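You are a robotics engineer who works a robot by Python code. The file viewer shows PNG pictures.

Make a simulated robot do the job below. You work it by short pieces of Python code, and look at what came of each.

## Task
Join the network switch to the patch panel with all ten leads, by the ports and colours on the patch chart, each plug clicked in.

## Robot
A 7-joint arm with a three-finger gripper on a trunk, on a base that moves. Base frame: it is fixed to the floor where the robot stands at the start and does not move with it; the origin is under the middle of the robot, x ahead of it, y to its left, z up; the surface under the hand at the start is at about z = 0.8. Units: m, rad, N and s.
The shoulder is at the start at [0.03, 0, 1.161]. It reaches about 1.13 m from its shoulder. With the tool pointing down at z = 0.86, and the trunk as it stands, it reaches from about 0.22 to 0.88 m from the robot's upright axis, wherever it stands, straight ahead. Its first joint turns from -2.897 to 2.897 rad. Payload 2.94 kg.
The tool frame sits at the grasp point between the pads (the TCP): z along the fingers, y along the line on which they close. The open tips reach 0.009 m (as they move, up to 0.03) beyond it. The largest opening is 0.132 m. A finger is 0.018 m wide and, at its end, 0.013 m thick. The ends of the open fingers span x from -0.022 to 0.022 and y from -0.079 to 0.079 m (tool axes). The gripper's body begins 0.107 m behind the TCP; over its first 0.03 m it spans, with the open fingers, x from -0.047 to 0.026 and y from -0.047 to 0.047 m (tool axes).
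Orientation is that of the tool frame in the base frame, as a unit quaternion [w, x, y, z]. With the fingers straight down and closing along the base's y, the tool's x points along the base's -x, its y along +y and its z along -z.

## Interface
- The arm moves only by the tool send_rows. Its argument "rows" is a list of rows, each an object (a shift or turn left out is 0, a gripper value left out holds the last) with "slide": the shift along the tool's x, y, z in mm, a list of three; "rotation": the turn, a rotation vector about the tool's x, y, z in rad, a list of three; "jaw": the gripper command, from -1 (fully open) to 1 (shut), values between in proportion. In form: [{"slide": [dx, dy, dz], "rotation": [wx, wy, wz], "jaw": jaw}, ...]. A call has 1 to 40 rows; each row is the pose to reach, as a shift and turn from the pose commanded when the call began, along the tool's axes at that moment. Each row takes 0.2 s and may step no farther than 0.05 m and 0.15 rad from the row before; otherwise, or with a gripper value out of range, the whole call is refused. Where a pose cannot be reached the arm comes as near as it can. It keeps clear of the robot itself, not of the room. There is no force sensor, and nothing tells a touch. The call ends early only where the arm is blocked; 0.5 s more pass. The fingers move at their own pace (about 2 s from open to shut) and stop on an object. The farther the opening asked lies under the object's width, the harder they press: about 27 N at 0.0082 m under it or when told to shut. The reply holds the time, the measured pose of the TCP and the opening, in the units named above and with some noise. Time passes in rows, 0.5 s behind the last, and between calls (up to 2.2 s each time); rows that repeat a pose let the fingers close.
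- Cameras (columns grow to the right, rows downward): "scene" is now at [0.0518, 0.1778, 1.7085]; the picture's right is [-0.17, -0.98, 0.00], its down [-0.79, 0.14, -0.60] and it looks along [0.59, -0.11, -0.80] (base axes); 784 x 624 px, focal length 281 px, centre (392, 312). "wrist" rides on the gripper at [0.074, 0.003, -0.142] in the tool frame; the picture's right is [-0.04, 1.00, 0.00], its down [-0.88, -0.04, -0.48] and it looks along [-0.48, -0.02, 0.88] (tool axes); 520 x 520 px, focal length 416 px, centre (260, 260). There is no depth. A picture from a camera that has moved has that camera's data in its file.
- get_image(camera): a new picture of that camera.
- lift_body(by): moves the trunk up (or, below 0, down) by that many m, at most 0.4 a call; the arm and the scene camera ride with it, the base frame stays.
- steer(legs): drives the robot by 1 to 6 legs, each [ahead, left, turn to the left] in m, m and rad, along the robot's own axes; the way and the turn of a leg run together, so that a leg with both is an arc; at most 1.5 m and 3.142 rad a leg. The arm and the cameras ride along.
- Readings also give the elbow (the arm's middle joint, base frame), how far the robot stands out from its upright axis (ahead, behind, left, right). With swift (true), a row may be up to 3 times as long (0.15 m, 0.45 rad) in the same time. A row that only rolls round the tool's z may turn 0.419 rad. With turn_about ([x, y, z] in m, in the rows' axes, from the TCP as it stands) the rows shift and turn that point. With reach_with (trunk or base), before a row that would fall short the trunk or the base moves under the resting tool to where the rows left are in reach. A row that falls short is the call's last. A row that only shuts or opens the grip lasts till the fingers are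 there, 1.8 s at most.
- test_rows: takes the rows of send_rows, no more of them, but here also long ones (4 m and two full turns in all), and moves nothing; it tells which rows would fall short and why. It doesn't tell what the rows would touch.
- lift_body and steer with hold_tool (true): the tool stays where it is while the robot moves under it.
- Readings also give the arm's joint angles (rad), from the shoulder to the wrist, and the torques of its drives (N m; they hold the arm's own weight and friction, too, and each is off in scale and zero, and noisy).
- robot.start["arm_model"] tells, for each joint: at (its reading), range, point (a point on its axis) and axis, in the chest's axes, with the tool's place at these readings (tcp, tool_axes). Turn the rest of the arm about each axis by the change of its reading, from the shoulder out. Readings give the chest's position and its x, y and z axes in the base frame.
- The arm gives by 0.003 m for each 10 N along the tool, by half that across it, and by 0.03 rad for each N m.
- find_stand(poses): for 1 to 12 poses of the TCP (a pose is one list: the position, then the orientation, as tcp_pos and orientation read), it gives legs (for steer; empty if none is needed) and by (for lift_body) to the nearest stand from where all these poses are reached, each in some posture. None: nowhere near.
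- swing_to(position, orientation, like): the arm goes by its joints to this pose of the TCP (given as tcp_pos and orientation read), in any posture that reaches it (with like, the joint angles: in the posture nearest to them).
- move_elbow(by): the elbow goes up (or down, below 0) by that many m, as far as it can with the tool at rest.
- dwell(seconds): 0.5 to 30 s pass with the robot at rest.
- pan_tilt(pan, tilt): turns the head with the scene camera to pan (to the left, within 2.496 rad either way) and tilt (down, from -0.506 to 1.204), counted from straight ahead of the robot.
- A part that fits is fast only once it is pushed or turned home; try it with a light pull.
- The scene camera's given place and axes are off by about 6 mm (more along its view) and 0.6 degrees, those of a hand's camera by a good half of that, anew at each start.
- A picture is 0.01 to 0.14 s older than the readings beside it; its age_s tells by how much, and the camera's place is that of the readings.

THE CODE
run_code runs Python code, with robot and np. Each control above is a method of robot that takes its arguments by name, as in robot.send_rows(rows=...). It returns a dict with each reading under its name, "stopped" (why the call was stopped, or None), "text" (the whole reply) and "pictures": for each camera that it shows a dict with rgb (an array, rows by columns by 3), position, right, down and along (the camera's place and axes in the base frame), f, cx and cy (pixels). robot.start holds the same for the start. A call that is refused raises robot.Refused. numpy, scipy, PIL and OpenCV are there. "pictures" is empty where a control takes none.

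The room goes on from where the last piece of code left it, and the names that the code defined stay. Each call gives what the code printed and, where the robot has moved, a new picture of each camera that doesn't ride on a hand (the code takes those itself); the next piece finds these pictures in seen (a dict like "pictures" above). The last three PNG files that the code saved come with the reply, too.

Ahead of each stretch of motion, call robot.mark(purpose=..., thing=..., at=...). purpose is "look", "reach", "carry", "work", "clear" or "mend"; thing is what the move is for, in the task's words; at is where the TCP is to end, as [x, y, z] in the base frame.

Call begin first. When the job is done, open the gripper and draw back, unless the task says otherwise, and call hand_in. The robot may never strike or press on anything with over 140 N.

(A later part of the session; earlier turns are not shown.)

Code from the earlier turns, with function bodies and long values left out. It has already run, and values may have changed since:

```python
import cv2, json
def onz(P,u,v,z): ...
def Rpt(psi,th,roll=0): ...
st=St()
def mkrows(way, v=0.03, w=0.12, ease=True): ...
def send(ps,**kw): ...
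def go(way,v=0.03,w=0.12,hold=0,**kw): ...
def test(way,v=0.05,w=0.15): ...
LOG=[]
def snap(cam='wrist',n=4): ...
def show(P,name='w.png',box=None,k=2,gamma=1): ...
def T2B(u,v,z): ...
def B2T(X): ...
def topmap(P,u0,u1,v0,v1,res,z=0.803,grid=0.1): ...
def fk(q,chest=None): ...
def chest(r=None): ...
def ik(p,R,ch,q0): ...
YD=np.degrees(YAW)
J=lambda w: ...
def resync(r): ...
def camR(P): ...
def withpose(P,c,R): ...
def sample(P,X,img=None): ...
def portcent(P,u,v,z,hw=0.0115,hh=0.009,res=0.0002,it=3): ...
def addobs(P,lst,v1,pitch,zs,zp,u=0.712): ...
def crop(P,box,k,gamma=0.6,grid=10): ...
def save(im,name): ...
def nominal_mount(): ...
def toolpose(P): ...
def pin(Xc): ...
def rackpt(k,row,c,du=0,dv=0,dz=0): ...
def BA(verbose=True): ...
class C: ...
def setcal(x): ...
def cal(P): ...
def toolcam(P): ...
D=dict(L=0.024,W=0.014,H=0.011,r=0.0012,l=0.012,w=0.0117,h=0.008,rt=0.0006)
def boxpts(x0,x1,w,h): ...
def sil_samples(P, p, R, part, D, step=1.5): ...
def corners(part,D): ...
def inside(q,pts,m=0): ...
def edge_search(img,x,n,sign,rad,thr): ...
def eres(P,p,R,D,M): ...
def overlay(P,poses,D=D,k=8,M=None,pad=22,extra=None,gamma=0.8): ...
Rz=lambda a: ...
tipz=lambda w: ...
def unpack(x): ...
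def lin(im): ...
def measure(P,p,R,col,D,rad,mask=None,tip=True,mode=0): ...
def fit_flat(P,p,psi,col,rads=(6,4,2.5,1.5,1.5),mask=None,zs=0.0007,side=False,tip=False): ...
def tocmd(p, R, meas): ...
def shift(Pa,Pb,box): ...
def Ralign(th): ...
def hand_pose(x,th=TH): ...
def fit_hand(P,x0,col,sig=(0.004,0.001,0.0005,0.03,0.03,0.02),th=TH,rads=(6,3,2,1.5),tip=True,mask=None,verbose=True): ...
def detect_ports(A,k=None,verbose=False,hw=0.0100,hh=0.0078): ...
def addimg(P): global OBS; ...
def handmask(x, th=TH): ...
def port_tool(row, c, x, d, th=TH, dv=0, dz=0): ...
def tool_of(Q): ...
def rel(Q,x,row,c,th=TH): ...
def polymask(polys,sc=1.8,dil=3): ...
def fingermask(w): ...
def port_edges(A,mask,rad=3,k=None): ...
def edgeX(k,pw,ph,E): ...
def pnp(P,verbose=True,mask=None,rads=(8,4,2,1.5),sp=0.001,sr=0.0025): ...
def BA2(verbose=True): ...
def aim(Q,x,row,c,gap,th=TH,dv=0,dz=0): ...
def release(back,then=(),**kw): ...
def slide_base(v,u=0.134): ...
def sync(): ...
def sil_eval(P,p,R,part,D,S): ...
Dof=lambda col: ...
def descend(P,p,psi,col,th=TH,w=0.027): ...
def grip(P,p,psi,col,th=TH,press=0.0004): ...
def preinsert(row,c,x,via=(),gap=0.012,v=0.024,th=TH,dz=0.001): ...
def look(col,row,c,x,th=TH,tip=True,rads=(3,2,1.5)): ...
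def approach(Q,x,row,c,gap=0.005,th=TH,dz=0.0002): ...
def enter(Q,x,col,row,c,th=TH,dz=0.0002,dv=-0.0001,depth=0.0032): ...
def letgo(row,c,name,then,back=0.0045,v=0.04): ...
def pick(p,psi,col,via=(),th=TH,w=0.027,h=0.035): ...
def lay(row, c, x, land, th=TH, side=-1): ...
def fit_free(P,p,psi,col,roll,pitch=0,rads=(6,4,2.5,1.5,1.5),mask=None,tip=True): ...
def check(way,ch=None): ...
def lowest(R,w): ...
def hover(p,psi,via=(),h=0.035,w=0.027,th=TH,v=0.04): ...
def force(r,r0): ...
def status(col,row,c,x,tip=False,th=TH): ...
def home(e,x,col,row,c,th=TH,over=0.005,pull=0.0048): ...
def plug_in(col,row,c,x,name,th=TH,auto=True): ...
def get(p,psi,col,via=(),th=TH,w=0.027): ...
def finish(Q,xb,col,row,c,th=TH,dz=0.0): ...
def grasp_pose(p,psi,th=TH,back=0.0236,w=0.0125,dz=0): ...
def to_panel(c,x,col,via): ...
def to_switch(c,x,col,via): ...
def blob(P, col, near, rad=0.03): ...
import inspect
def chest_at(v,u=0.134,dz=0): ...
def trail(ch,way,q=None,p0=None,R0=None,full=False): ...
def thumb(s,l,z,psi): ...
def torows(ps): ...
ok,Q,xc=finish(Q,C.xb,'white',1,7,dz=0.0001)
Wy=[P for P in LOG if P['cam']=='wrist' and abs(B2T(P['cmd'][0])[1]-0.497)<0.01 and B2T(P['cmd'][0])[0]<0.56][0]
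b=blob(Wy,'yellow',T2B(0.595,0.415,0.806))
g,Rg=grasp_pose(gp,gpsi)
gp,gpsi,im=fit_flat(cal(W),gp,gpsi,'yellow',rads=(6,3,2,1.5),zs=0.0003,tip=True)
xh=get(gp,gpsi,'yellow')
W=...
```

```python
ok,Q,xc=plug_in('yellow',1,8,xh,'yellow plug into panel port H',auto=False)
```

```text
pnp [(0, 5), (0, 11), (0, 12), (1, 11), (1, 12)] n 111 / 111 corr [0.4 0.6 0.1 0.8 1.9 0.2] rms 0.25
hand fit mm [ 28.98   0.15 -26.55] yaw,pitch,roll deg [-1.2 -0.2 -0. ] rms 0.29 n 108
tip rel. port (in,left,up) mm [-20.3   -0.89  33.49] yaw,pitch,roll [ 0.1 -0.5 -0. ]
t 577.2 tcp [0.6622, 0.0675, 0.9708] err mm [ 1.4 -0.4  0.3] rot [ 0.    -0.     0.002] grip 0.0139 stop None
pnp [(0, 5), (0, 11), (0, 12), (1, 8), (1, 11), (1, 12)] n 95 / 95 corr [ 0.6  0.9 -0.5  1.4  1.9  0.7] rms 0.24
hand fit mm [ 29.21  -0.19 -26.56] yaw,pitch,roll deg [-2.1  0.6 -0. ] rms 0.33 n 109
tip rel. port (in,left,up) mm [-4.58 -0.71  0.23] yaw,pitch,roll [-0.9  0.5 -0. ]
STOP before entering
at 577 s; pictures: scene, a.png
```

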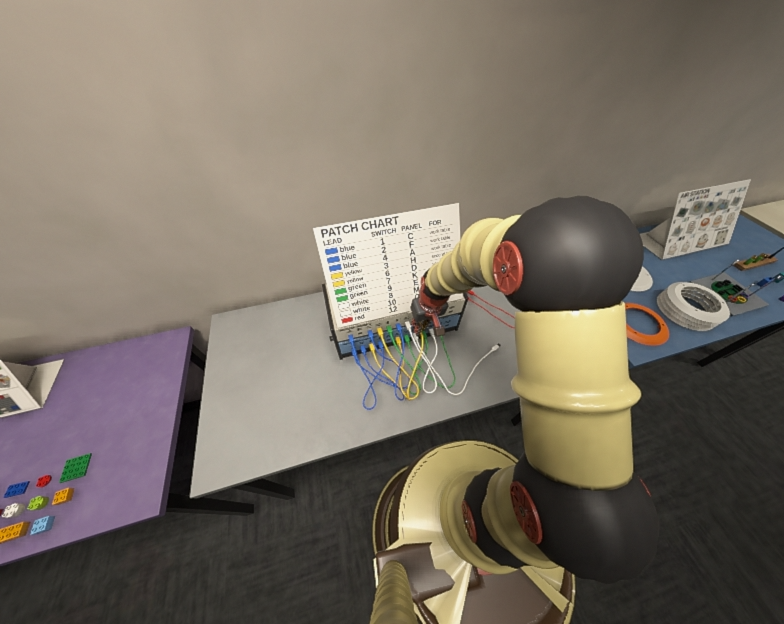

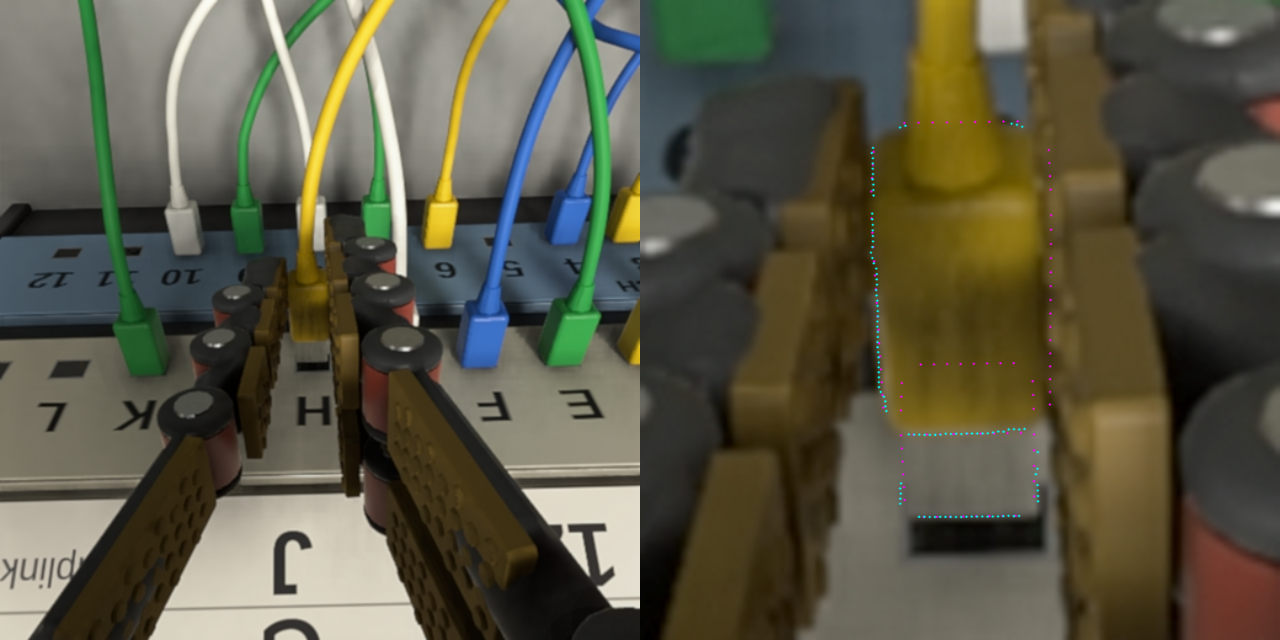

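```python
ok,Q,xc=finish(Q,C.xb,'yellow',1,8,dz=0.0001)
```

```text
t 580.7 tcp [0.6682, 0.0685, 0.9713] err mm [-0.7 -0.8  1. ] rot [0.002 0.002 0.002] grip 0.0139 stop None
tip rel. port (in,left,up) mm [ 2.31 -0.46 -0.22] yaw,pitch,roll [-1.   1.  -0.1]
   in+up 2.08 unslipped [ 2.17 -0.16 -0.01] s 29.35 force N [ 4.3  0.6 -1. ]
t 581.9 tcp [0.6781, 0.0703, 0.9714] err mm [-3.9 -0.3  1.1] rot [0.001 0.012 0.002] grip 0.0139 stop None
tip rel. port (in,left,up) mm [11.54 -0.54 -0.25] yaw,pitch,roll [-1.2  1.5 -0.1]
   in+up 11.28 unslipped [11.48 -0.22  0.07] s 29.28 force N [12.4  0.3 -2.7]
t 582.8 tcp [0.6777, 0.0703, 0.971] err mm [5.5 0.7 0.7] rot [ 0.002 -0.002  0.004] grip 0.0139 stop None
tip rel. port (in,left,up) mm [11.55 -0.59 -0.23] yaw,pitch,roll [-1.1  0.8 -0.1]
   in+up 11.31 unslipped [11.46 -0.3  -0.06] s 29.29 force N [-6.  -0.2  3.6]
HELD
at 583 s; pictures: scene, a.png
```

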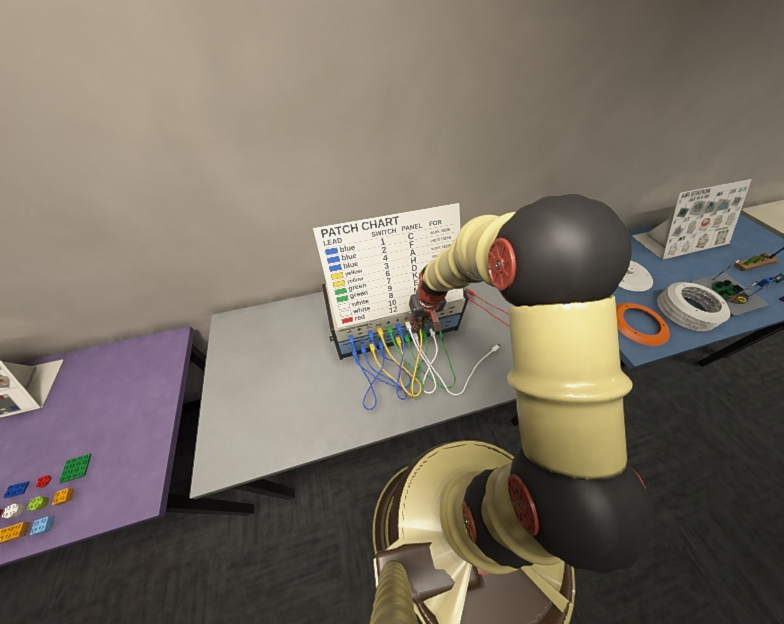

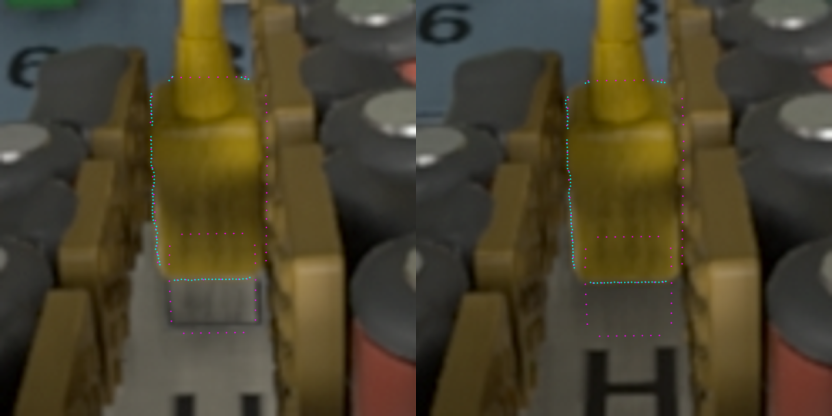

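```python
Wr=[P for P in LOG if P['cam']=='wrist' and abs(B2T(P['cmd'][0])[1]+0.218)<0.012 and 0.9<P['cmd'][0][2]<0.92][-1]
A=cal(Wr);print(B2T(onz(A,(1140-780)/1.5,551/1.5,0.811)),B2T(onz(A,(1098-780)/1.5,579/1.5,0.811)))
gp,gpsi,im=fit_flat(A,onz(A,(1140-780)/1.5,551/1.5,0.811),33+YD,'red',rads=(5,3,2,1.5),zs=0.0003,tip=True)
g,Rg=grasp_pose(gp,gpsi)
way=[(T2B(0.652,0.002,1.03),None,None),(T2B(0.635,-0.10,1.04),Rpt(YD+6,12),J(0.027)),(T2B(0.67,-0.27,1.01),Rpt(YD+20,12)),(T2B(0.78,-0.31,0.95),Rpt(YD+30,12)),(g+[0,0,0.075],Rg,None,0.025)]
edge=np.array([T2B(0.712+0.577*(z-1),v,z) for z in np.linspace(1,1.27,15) for v in np.linspace(-0.165,0.258,12)]+[T2B(u,-0.181,1.0) for u in np.linspace(0.71,0.9,8)])
def clear(way,ch=None):
    q=np.array(st.r['joint angles']);ch=ch or chest()
    for p,R,j in mkrows(way,0.08,0.3):
        q,e,er,pts=ik(p,R,ch,q);seg=np.array([a+(b-a)*t for a,b in((pts[1],pts[3]),(pts[3],pts[5]),(pts[5],p-R[:,2]*0.11)) for t in np.linspace(0,1,15)])
        print(B2T(p).round(2),q.round(2),round(e,4),'elbow',B2T(pts[3]).round(2),'clear',np.linalg.norm(seg[:,None]-edge[None],axis=2).min().round(3))
clear(way+[(g,Rg),(T2B(0.81,-0.34,1.05),Rpt(YD+22,12)),(T2B(0.76,-0.38,1.27),Rpt(YD+5,12))]);test(way+[(g,Rg)]);save(im,'a.png')
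```

```text
[ 0.8516652  -0.26984193  0.811     ] [ 0.87224074 -0.30090965  0.811     ]
flat fit T [ 0.8599 -0.2736  0.806 ] psiT 36.6 rms 0.42 n 83
[ 0.65 -0.01  1.03] [ 0.05 -0.07  0.58  1.9   0.08  0.52 -0.25] 0.0 elbow [0.29 0.04 1.57] clear 0.144
[ 0.64 -0.09  1.04] [ 0.24 -0.07  0.58  1.88  0.17  0.57 -0.57] 0.0 elbow [0.29 0.01 1.57] clear 0.158
[ 0.65 -0.16  1.03] [ 0.39  0.03  0.58  1.76  0.23  0.62 -0.87] 0.0 elbow [ 0.31 -0.02  1.56] clear 0.144
[ 0.66 -0.24  1.02] [ 0.5   0.17  0.56  1.61  0.26  0.69 -1.11] 0.0 elbow [ 0.34 -0.07  1.54] clear 0.146
[ 0.71 -0.28  0.99] [ 0.53  0.35  0.52  1.43  0.27  0.75 -1.23] 0.0 elbow [ 0.39 -0.11  1.5 ] clear 0.146
[ 0.77 -0.31  0.95] [ 0.51  0.57  0.46  1.22  0.26  0.82 -1.29] 0.0 elbow [ 0.44 -0.13  1.44] clear 0.151
[ 0.8  -0.3   0.94] [ 0.48  0.65  0.44  1.15  0.26  0.84 -1.31] 0.0 elbow [ 0.46 -0.14  1.42] clear 0.144
[ 0.81 -0.3   0.92] [ 0.46  0.7   0.42  1.1   0.26  0.85 -1.33] 0.0 elbow [ 0.47 -0.14  1.4 ] clear 0.134
[ 0.83 -0.29  0.91] [ 0.44  0.76  0.41  1.04  0.26  0.86 -1.34] 0.0 elbow [ 0.49 -0.14  1.39] clear 0.126
[ 0.84 -0.29  0.84] [ 0.44  0.86  0.43  1.    0.28  0.79 -1.37] 0.0 elbow [ 0.5  -0.15  1.34] clear 0.129
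[ 0.83 -0.31  0.9 ] [ 0.46  0.78  0.41  1.04  0.26  0.84 -1.3 ] 0.0 elbow [ 0.49 -0.15  1.38] clear 0.137
[ 0.82 -0.32  0.97] [ 0.48  0.69  0.38  1.07  0.23  0.91 -1.2 ] 0.0 elbow [ 0.46 -0.14  1.42] clear 0.171
[ 0.81 -0.34  1.05] [ 0.51  0.62  0.33  1.07  0.21  1.01 -1.1 ] 0.0 elbow [ 0.44 -0.14  1.45] clear 0.183
[ 0.79 -0.35  1.12] [ 0.53  0.56  0.28  1.07  0.19  1.11 -1.  ] 0.0 elbow [ 0.42 -0.13  1.48] clear 0.204
[ 0.78 -0.37  1.2 ] [ 0.56  0.52  0.23  1.04  0.17  1.22 -0.9 ] 0.0 elbow [ 0.4  -0.12  1.51] clear 0.236
[ 0.76 -0.38  1.27] [ 0.58  0.52  0.16  0.96  0.15  1.35 -0.8 ] 0.0 elbow [ 0.38 -0.12  1.52] clear 0.275
every row is in reach
at 583 s; pictures: scene, a.png
```

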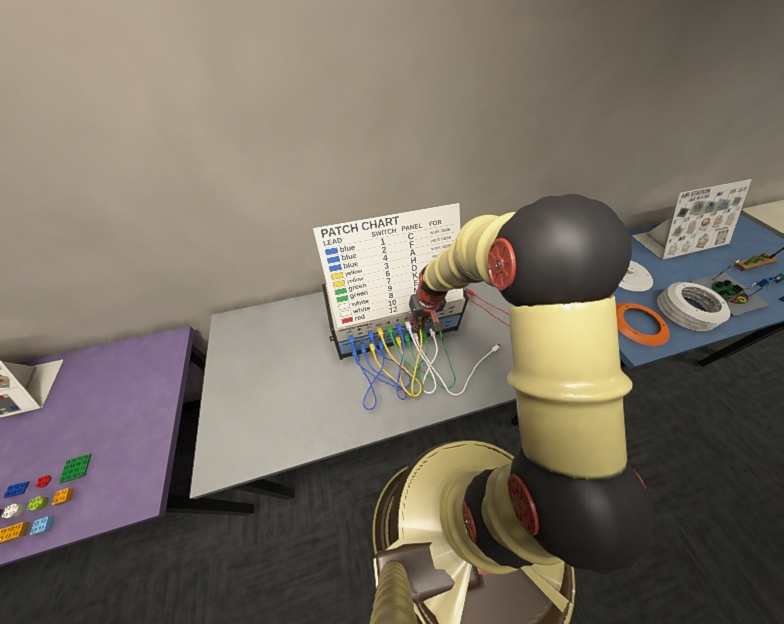

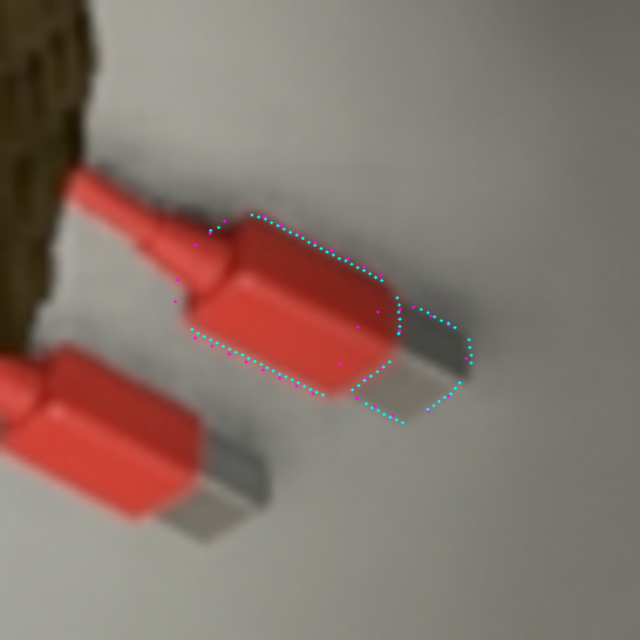

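```python
r=letgo(1,8,'yellow plug in panel port H',[way[0]],back=0.0045)
robot.mark(purpose='reach',thing='red lead',at=g.tolist())
r=go(way[1:],v=0.042,w=0.14);sync();print(B2T(r['elbow']))
W=snap();gp,gpsi,im=fit_flat(cal(W),gp,gpsi,'red',rads=(6,3,2,1.5),zs=0.0003,tip=True)
save(np.hstack([im,cv2.resize(W['rgb'],(640,640))]),'a.png')
```

```text
t 584.1 tcp [0.6779, 0.0683, 0.9703] err mm [ 1.2 -1.8 -0. ] rot [ 0.002 -0.     0.004] grip 0.0201 stop None
t 585.8 tcp [0.6488, 0.0671, 1.0338] err mm [0.3 0.  3.8] rot [ 0.002 -0.     0.004] grip 0.0201 stop None
t 589.7 tcp [0.8624, -0.208, 0.901] err mm [ 1.2 -1.8 -5.9] rot [ 0.003  0.002 -0.006] grip 0.0272 stop None
[ 0.48283524 -0.14000252  1.3832    ]
flat fit T [ 0.8608 -0.2743  0.8059] psiT 34.8 rms 0.33 n 137
at 590 s; pictures: scene, a.png
```

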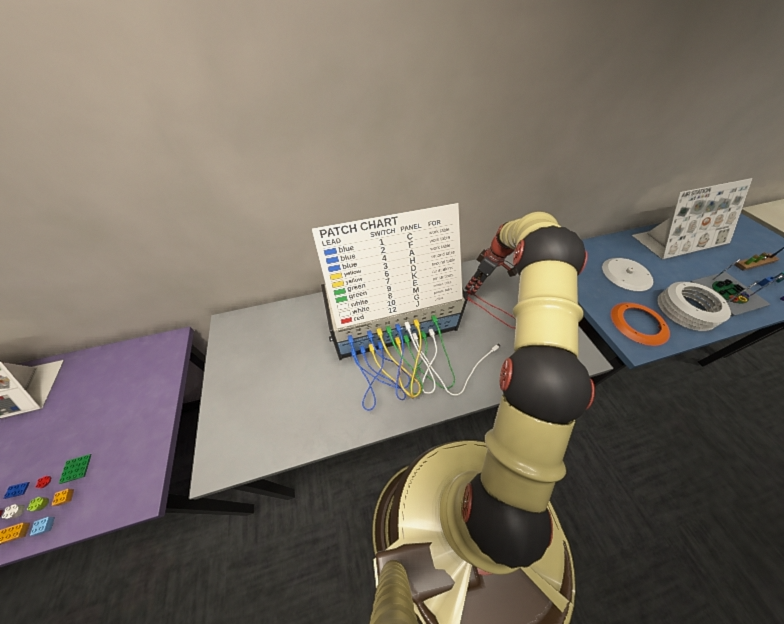

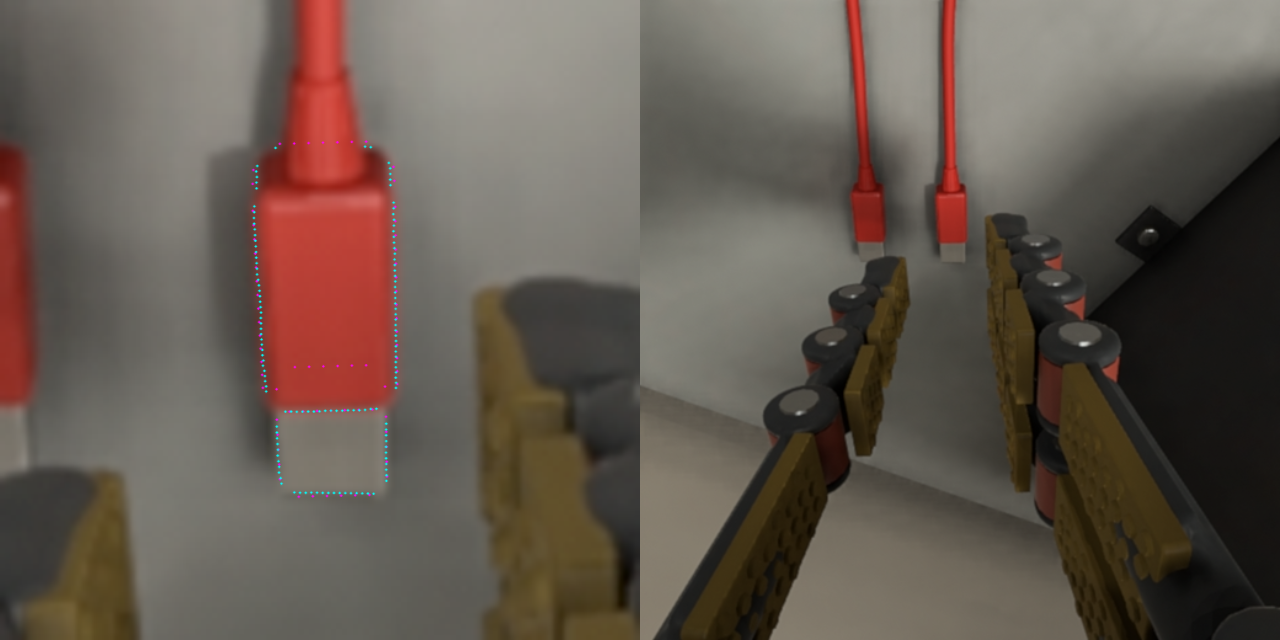

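```python
xh=get(gp,gpsi,'red')
if xh is not None:
    R0=port_tool(0,12,xh,0.03)[1]
    robot.mark(purpose='carry',thing='red lead',at=port_tool(0,12,xh,0.02)[0].tolist())
    way=[(st.p+[0,0,0.025],None,None,0.012),(T2B(0.82,-0.325,1.03),Rpt(YD+24,12)),(T2B(0.775,-0.375,1.23),Rpt(YD+8,12)),(T2B(0.73,-0.40,1.285),R0,None,0.02),(T2B(0.655,-0.42,1.28),R0,None,0.014)]
    t=robot.test_rows(rows=torows(mkrows(way,0.03,0.12)))['text'];print(t)
    if 'every row is in reach' in t:
        r=go(way,v=0.03);sync()
        S=snap('scene',1);show(S,'a.png',(380,220,640,440),4)
```

```text
t 591.2 tcp [0.8598, -0.205, 0.8663] err mm [-1.8  1.1 -0.6] rot [0.002 0.002 0.01 ] grip 0.0272 stop None
flat fit T [ 0.8612 -0.2744  0.8058] psiT 34.4 rms 0.45 n 147
free fit T [ 0.8612 -0.2743  0.8057] psiT,pitch,roll [34.8  0.4  0. ] rms 0.41 n 151
t 592.4 tcp [0.863, -0.2076, 0.8357] err mm [ 1.5 -1.6  1.2] rot [-0.003  0.    -0.011] grip 0.0272 stop None
flat fit T [ 0.8611 -0.2749  0.8057] psiT 34.3 rms 0.38 n 164
to go (fwd,left,up) mm [ 0.2  1.2 -3.8] t6 -0.16 -0.15
t 594.0 tcp [0.8599, -0.2065, 0.8333] err mm [-1.  -1.6  2.8] rot [-0.007 -0.004 -0.009] grip 0.0139 stop None
h by readings -26.75 contact -26.53 t6 -0.1 t4 -12.6 -11.98
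hand fit mm [ 29.35   0.06 -26.66] yaw,pitch,roll deg [-0.7  0.1 -0. ] rms 0.23 n 113
every row is in reach
t 599.5 tcp [0.692, -0.3507, 1.2839] err mm [-1.7  1.8  3.9] rot [ 0.001 -0.001 -0.008] grip 0.0139 stop None
at 600 s; pictures: scene, b.png, a.png
```

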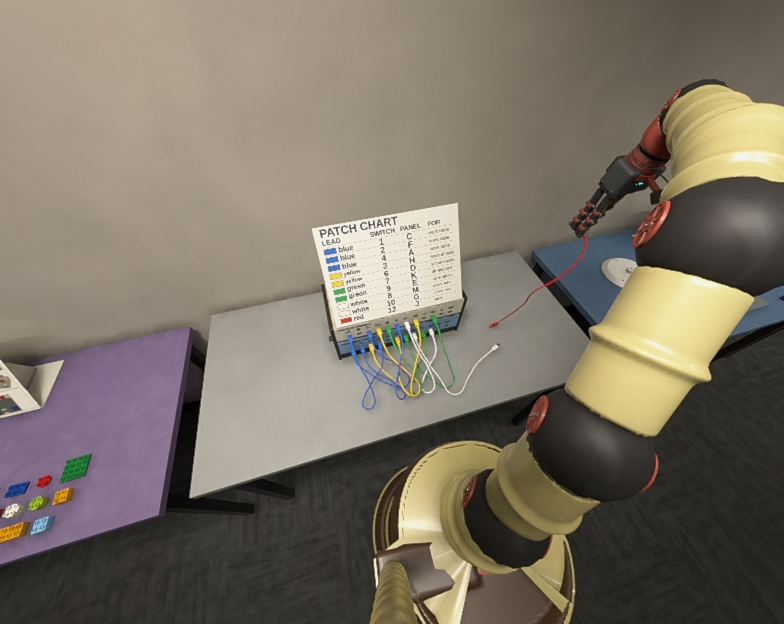

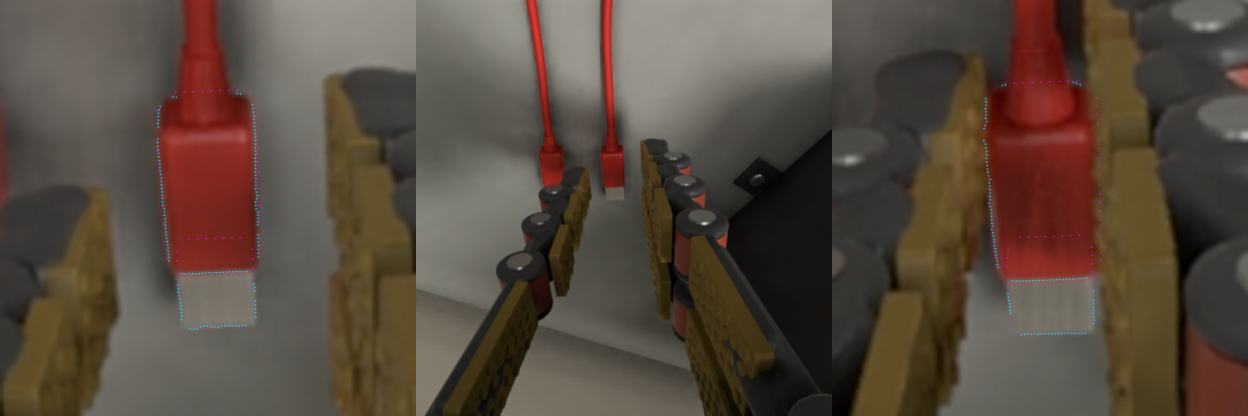

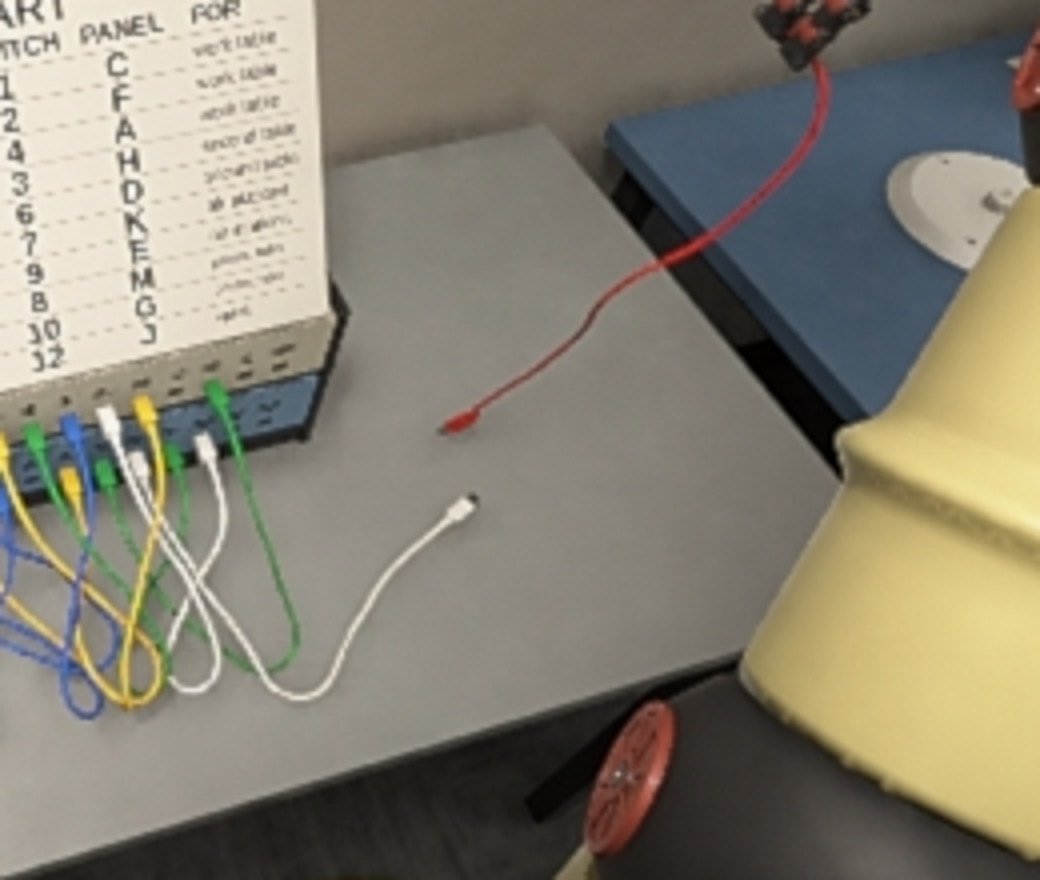

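```python
ims=[]
for i in range(3):
    S=snap('scene',1);ims.append(cv2.resize(S['rgb'][220:400,440:620],(540,540),interpolation=cv2.INTER_CUBIC))
save(np.hstack(ims),'a.png');W=snap();save(W['rgb'],'b.png');print([B2T(onz(S,491,328,z)).round(3) for z in(0.82,0.85,0.88)])
```

```text
[array([ 0.673, -0.305,  0.82 ]), array([ 0.658, -0.287,  0.85 ]), array([ 0.642, -0.27 ,  0.88 ])]
at 603 s; pictures: a.png, b.png
```

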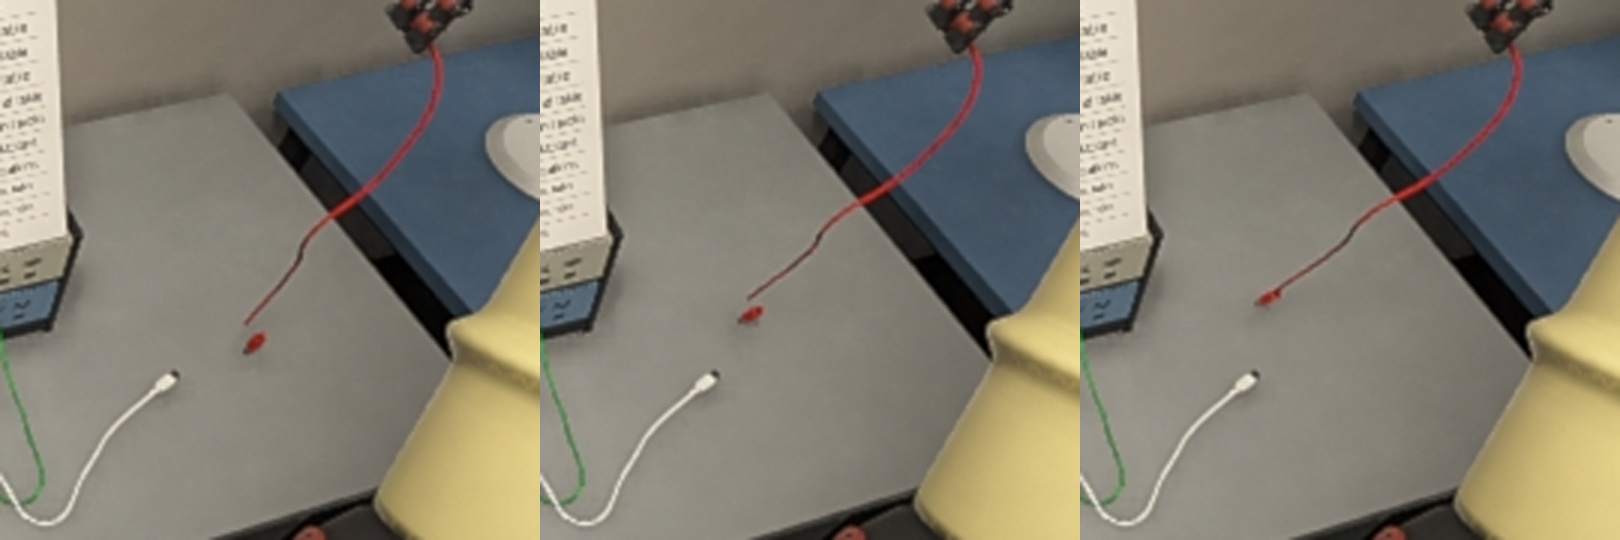

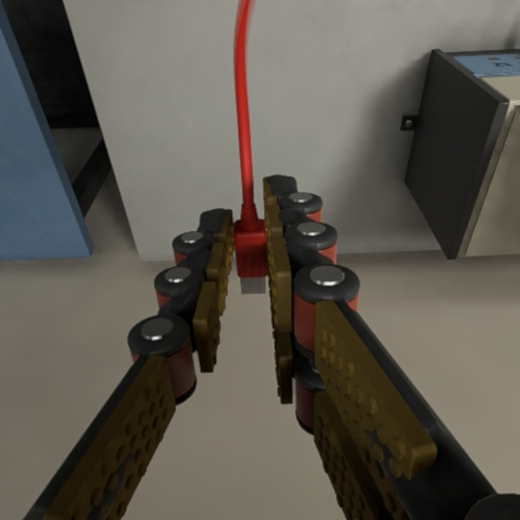

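```python
def redtip(S):
    im=S['rgb'].astype(float)[300:400,465:580];m=(im[...,0]>1.6*im[...,1])&(im[...,0]>1.6*im[...,2])
    m=cv2.morphologyEx(m.astype(np.uint8),cv2.MORPH_OPEN,np.ones((3,3),np.uint8));yy,xx=np.nonzero(m)
    return (xx.mean()+465.5,yy.mean()+300.5) if len(xx) else None
T_=[]
for i in range(36):
    S=snap('scene',1);q=redtip(S)
    if q: T_.append(B2T(onz(S,q[0],q[1],0.86))[:2])
T_=np.array(T_);print(T_.round(3).tolist());print(T_.mean(0),T_[-12:].min(0),T_[-12:].max(0))
```

```text
[[0.469, -0.395], [0.49, -0.43], [0.476, -0.414], [0.431, -0.364], [0.439, -0.36], [0.437, -0.349], [0.446, -0.345], [0.431, -0.335], [0.439, -0.338], [0.453, -0.338], [0.416, -0.33], [0.477, -0.403], [0.441, -0.341], [0.482, -0.393], [0.442, -0.356], [0.449, -0.378], [0.473, -0.407], [0.475, -0.411], [0.472, -0.406], [0.437, -0.369], [0.434, -0.355], [0.452, -0.357], [0.441, -0.346], [0.455, -0.345], [0.435, -0.336], [0.441, -0.336], [0.479, -0.413], [0.434, -0.34], [0.466, -0.382], [0.432, -0.354], [0.462, -0.386], [0.476, -0.407], [0.457, -0.391], [0.486, -0.426], [0.444, -0.363], [0.436, -0.352]]
[ 0.45284444 -0.37088393] [ 0.43231941 -0.42627441] [ 0.48550634 -0.33557445]
at 608 s; pictures: none, as the robot has not moved
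```

```python
Ss=[snap('scene',1) for i in range(14)]
im=np.array([s['rgb'] for s in Ss]).astype(int);k=(im[...,0]-im[...,1]).argmax(0);o=np.take_along_axis(im,k[None,...,None],0)[0].astype(np.uint8)
So=dict(Ss[-1],rgb=o);save(topmap(So,0.42,0.8,-0.6,-0.15,0.0006,z=0.86,grid=0.05),'a.png')
```

```text
at 612 s; pictures: a.png
```

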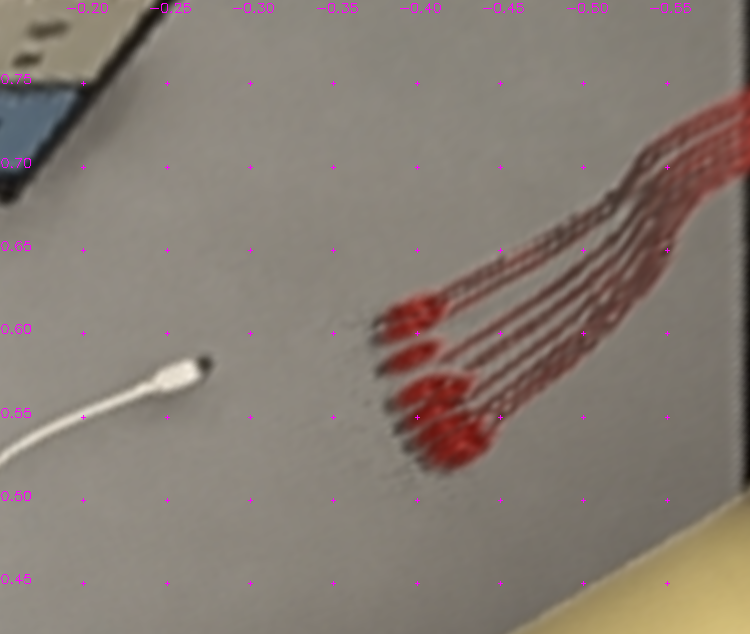

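```python
p,R=port_tool(0,12,xh,D['l']+0.022)
way=[(T2B(0.655,-0.425,1.228),R,None,0.010),(T2B(0.645,-0.36,1.13),R,None,0.022),(T2B(0.635,-0.225,1.025),R),(p+[0,0,0.06],R,None,0.02)]
r=go(way,v=0.026);sync()
S=snap('scene');W=snap()
save(np.hstack([cv2.resize(S['rgb'][260:460,380:580],(780,780),interpolation=cv2.INTER_CUBIC),cv2.resize(W['rgb'],(780,780))]),'a.png')
```

```text
t 619.6 tcp [0.656, -0.0619, 0.9431] err mm [-0.4 -1.9 -2.3] rot [-0.003 -0.001 -0.002] grip 0.0139 stop None
at 620 s; pictures: scene, a.png
```

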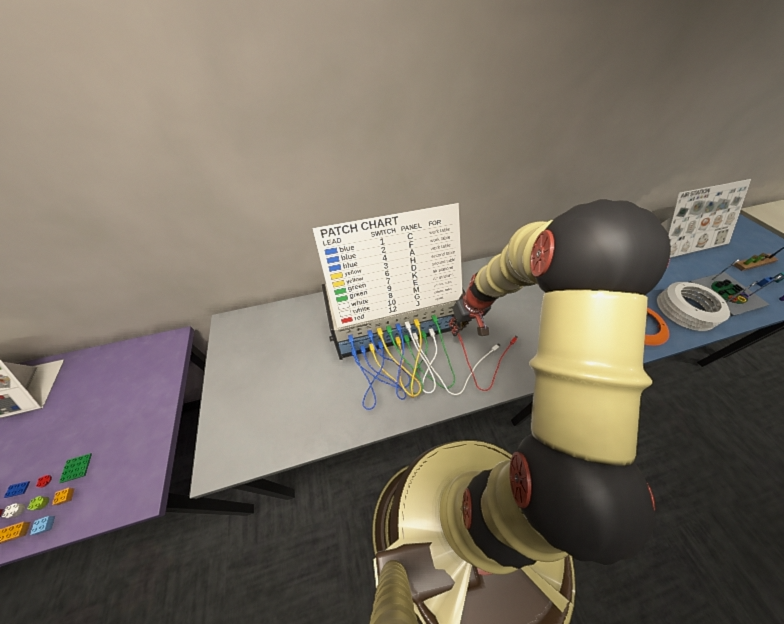

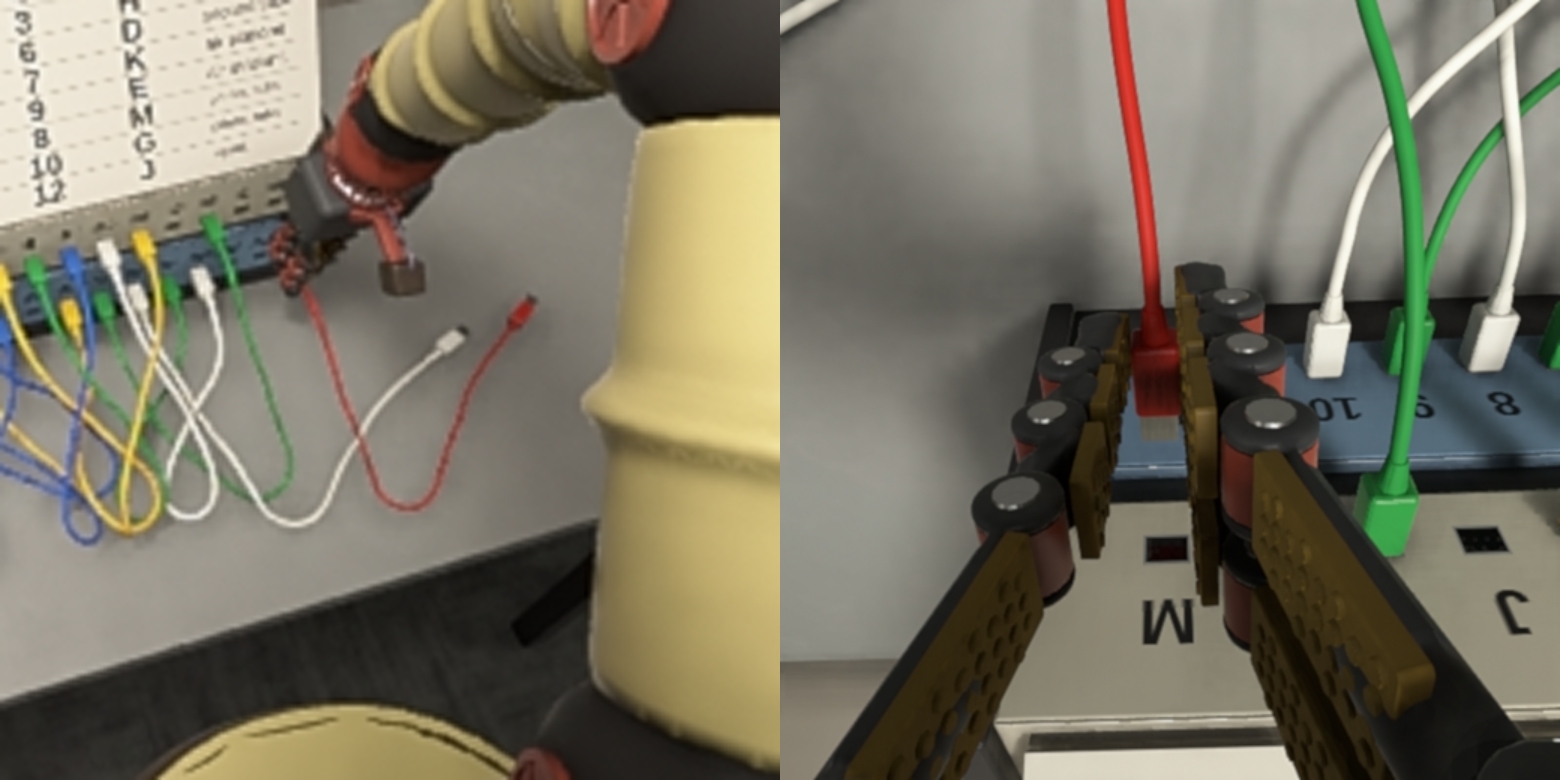

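```python
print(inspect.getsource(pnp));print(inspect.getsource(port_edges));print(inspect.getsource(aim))
P,Q,xa,e,ia=look('red',0,12,xh)
```

```text
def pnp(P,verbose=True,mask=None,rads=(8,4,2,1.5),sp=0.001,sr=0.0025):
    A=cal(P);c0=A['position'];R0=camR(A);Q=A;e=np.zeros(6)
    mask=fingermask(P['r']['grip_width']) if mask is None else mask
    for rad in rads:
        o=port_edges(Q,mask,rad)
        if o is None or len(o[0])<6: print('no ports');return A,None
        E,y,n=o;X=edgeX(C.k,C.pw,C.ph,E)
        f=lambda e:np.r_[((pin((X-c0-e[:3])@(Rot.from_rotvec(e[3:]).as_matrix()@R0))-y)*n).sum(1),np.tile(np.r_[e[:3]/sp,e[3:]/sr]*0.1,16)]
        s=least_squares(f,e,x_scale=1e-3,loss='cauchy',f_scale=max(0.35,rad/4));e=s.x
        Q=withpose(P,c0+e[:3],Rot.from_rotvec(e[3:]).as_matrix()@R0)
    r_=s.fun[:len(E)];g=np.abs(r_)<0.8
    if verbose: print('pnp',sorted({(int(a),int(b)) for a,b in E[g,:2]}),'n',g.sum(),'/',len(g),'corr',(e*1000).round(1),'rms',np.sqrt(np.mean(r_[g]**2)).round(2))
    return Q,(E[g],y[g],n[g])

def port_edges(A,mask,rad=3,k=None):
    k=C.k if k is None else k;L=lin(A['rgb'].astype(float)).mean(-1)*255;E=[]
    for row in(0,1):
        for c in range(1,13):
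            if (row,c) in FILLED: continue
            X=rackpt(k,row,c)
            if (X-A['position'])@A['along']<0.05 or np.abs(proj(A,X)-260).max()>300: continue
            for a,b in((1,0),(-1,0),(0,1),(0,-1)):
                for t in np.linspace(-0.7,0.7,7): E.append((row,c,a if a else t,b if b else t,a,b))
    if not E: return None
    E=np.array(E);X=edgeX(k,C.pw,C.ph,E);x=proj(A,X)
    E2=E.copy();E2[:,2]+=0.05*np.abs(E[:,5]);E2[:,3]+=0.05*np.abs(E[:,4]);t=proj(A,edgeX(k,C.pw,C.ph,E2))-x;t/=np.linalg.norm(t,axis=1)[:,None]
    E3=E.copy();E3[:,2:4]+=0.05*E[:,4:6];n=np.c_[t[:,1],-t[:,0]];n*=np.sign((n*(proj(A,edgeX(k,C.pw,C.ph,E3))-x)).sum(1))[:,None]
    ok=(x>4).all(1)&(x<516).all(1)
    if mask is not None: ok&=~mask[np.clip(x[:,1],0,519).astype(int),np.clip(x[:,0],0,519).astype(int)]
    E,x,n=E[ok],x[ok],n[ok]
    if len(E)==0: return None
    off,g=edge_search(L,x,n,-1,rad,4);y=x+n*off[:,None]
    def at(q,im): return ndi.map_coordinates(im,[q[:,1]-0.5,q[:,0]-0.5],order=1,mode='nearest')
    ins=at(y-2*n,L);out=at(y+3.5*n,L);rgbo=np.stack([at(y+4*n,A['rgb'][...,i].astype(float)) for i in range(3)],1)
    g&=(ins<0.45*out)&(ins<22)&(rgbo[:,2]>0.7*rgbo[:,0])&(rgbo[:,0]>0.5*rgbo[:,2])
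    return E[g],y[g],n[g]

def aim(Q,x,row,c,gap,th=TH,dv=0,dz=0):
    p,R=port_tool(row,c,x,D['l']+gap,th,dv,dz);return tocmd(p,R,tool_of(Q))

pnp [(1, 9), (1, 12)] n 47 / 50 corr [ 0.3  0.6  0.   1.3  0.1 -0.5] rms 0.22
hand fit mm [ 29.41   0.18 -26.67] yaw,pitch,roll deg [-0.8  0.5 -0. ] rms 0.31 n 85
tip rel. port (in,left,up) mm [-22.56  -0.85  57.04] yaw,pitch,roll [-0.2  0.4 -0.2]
at 620 s; pictures: none, as the robot has not moved
```

```python
ok,Q,xc=plug_in('red',0,12,xh,'red plug into switch port 12',auto=False)
```

```text
pnp [(1, 9), (1, 12)] n 49 / 50 corr [ 0.3  0.5  0.   1.3  0.1 -0.5] rms 0.27
hand fit mm [ 29.41   0.17 -26.68] yaw,pitch,roll deg [-1.   0.6 -0. ] rms 0.34 n 86
tip rel. port (in,left,up) mm [-22.58  -0.9   57.04] yaw,pitch,roll [-0.3  0.5 -0.2]
t 621.3 tcp [0.675, -0.0594, 0.885] err mm [ 1.8  0.4 -1. ] rot [-0.005  0.002  0.004] grip 0.0139 stop None
pnp [(0, 12), (1, 12)] n 34 / 34 corr [-0.5  0.8 -0.1  0.4 -1.5  0.6] rms 0.37
hand fit mm [ 29.47  -0.03 -26.67] yaw,pitch,roll deg [-1.3  0.6  0. ] rms 0.27 n 101
tip rel. port (in,left,up) mm [-2.98 -0.3   0.6 ] yaw,pitch,roll [-0.1  0.  -0.3]
STOP before entering
at 621 s; pictures: scene, a.png
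```

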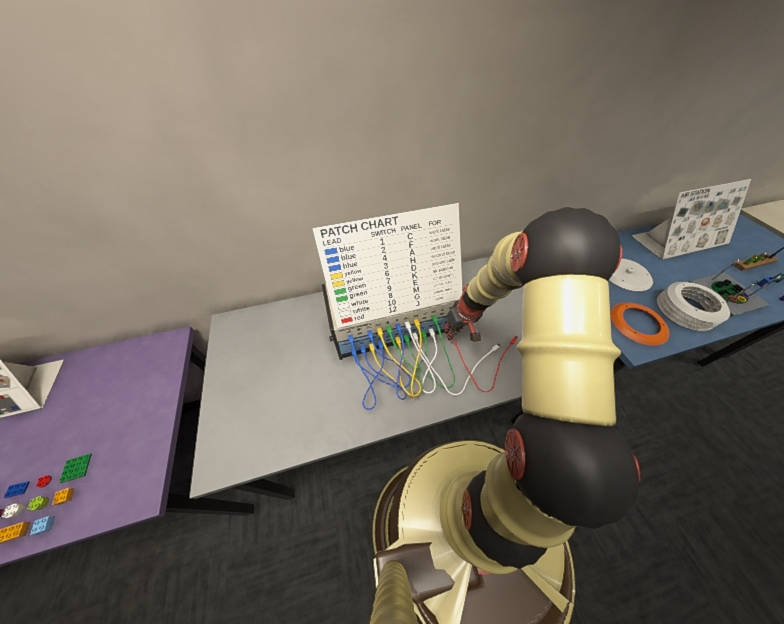

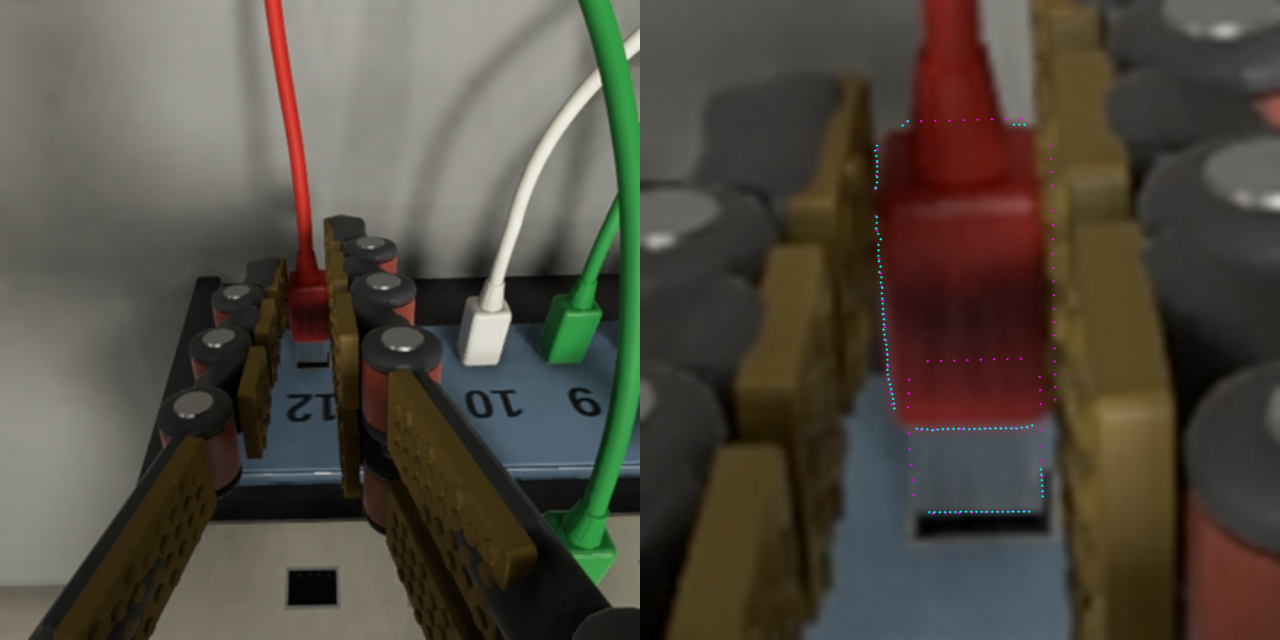

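```python
ok,Q,xc=finish(Q,C.xb,'red',0,12,dz=0.0003)
```

```text
t 622.3 tcp [0.6803, -0.0573, 0.8865] err mm [0.5 1.6 0.8] rot [-0.005  0.003  0.004] grip 0.0139 stop None
tip rel. port (in,left,up) mm [-0.32  0.12  0.67] yaw,pitch,roll [-0.7  0.3 -0.3]
   in+up 0.35 unslipped [-0.85  0.44  0.74] s 29.99 force N [ 4.5  1.1 -2.5]
at 622 s; pictures: scene, a.png
```

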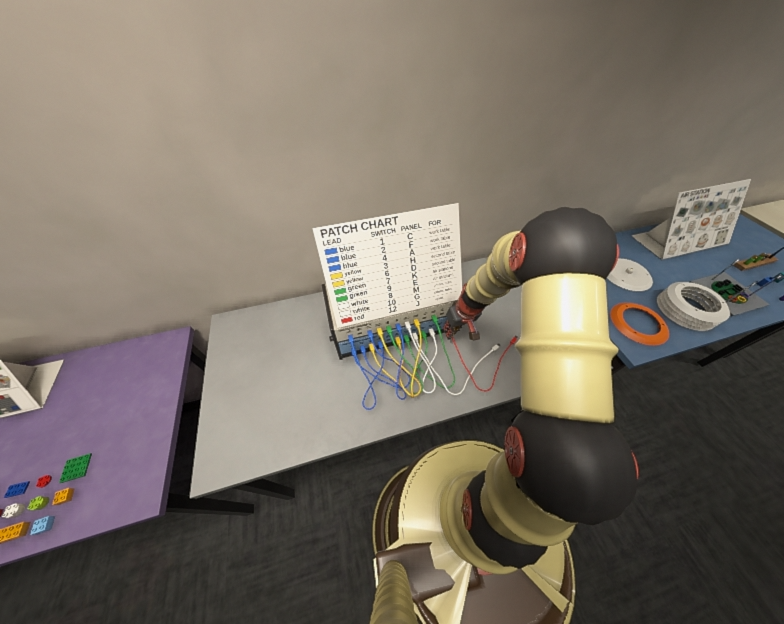

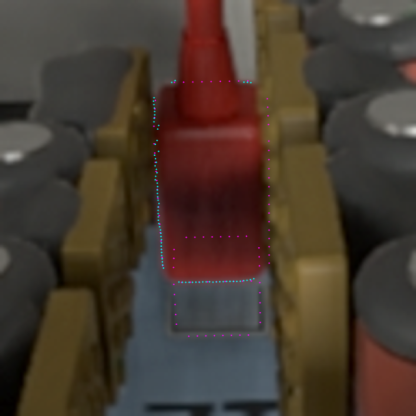

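```python
P0=LOG[-2];P1=snap(n=8)
print(P0['id'],B2T(P0['cmd'][0]),B2T(P1['cmd'][0]))
for P_ in (P0,P1):
    Q_,o=pnp(P_);print(B2T(tool_of(Q_)[0]),B2T(toolpose(P_)[0]));e_,a_=rel(Q_,C.xb,0,12)
save(np.hstack([crop(p,(215,255,295,335),9,0.8,0) for p in(P0,P1)]),'a.png');save(np.hstack([cv2.resize(p['rgb'],(780,780)) for p in(P0,P1)]),'b.png')
```

```text
336 [ 0.66391375 -0.12667343  0.88602813] [ 0.67049757 -0.12649522  0.88572683]
pnp [(0, 12), (1, 12)] n 34 / 34 corr [-0.5  0.8 -0.1  0.4 -1.5  0.6] rms 0.37
[ 0.66585435 -0.12560556  0.88578688] [ 0.66609483 -0.12651872  0.88570235]
tip rel. port (in,left,up) mm [-2.98 -0.3   0.6 ] yaw,pitch,roll [-0.1  0.  -0.3]
pnp [(1, 12)] n 28 / 28 corr [-1.6 -0.1  0.8 -0.2  0.2 -0. ] rms 0.18
[ 0.668082   -0.12489802  0.88601407] [ 0.66972413 -0.12489351  0.88521654]
tip rel. port (in,left,up) mm [-0.85  0.36  0.69] yaw,pitch,roll [-0.2  0.2 -0.3]
at 622 s; pictures: a.png, b.png
```

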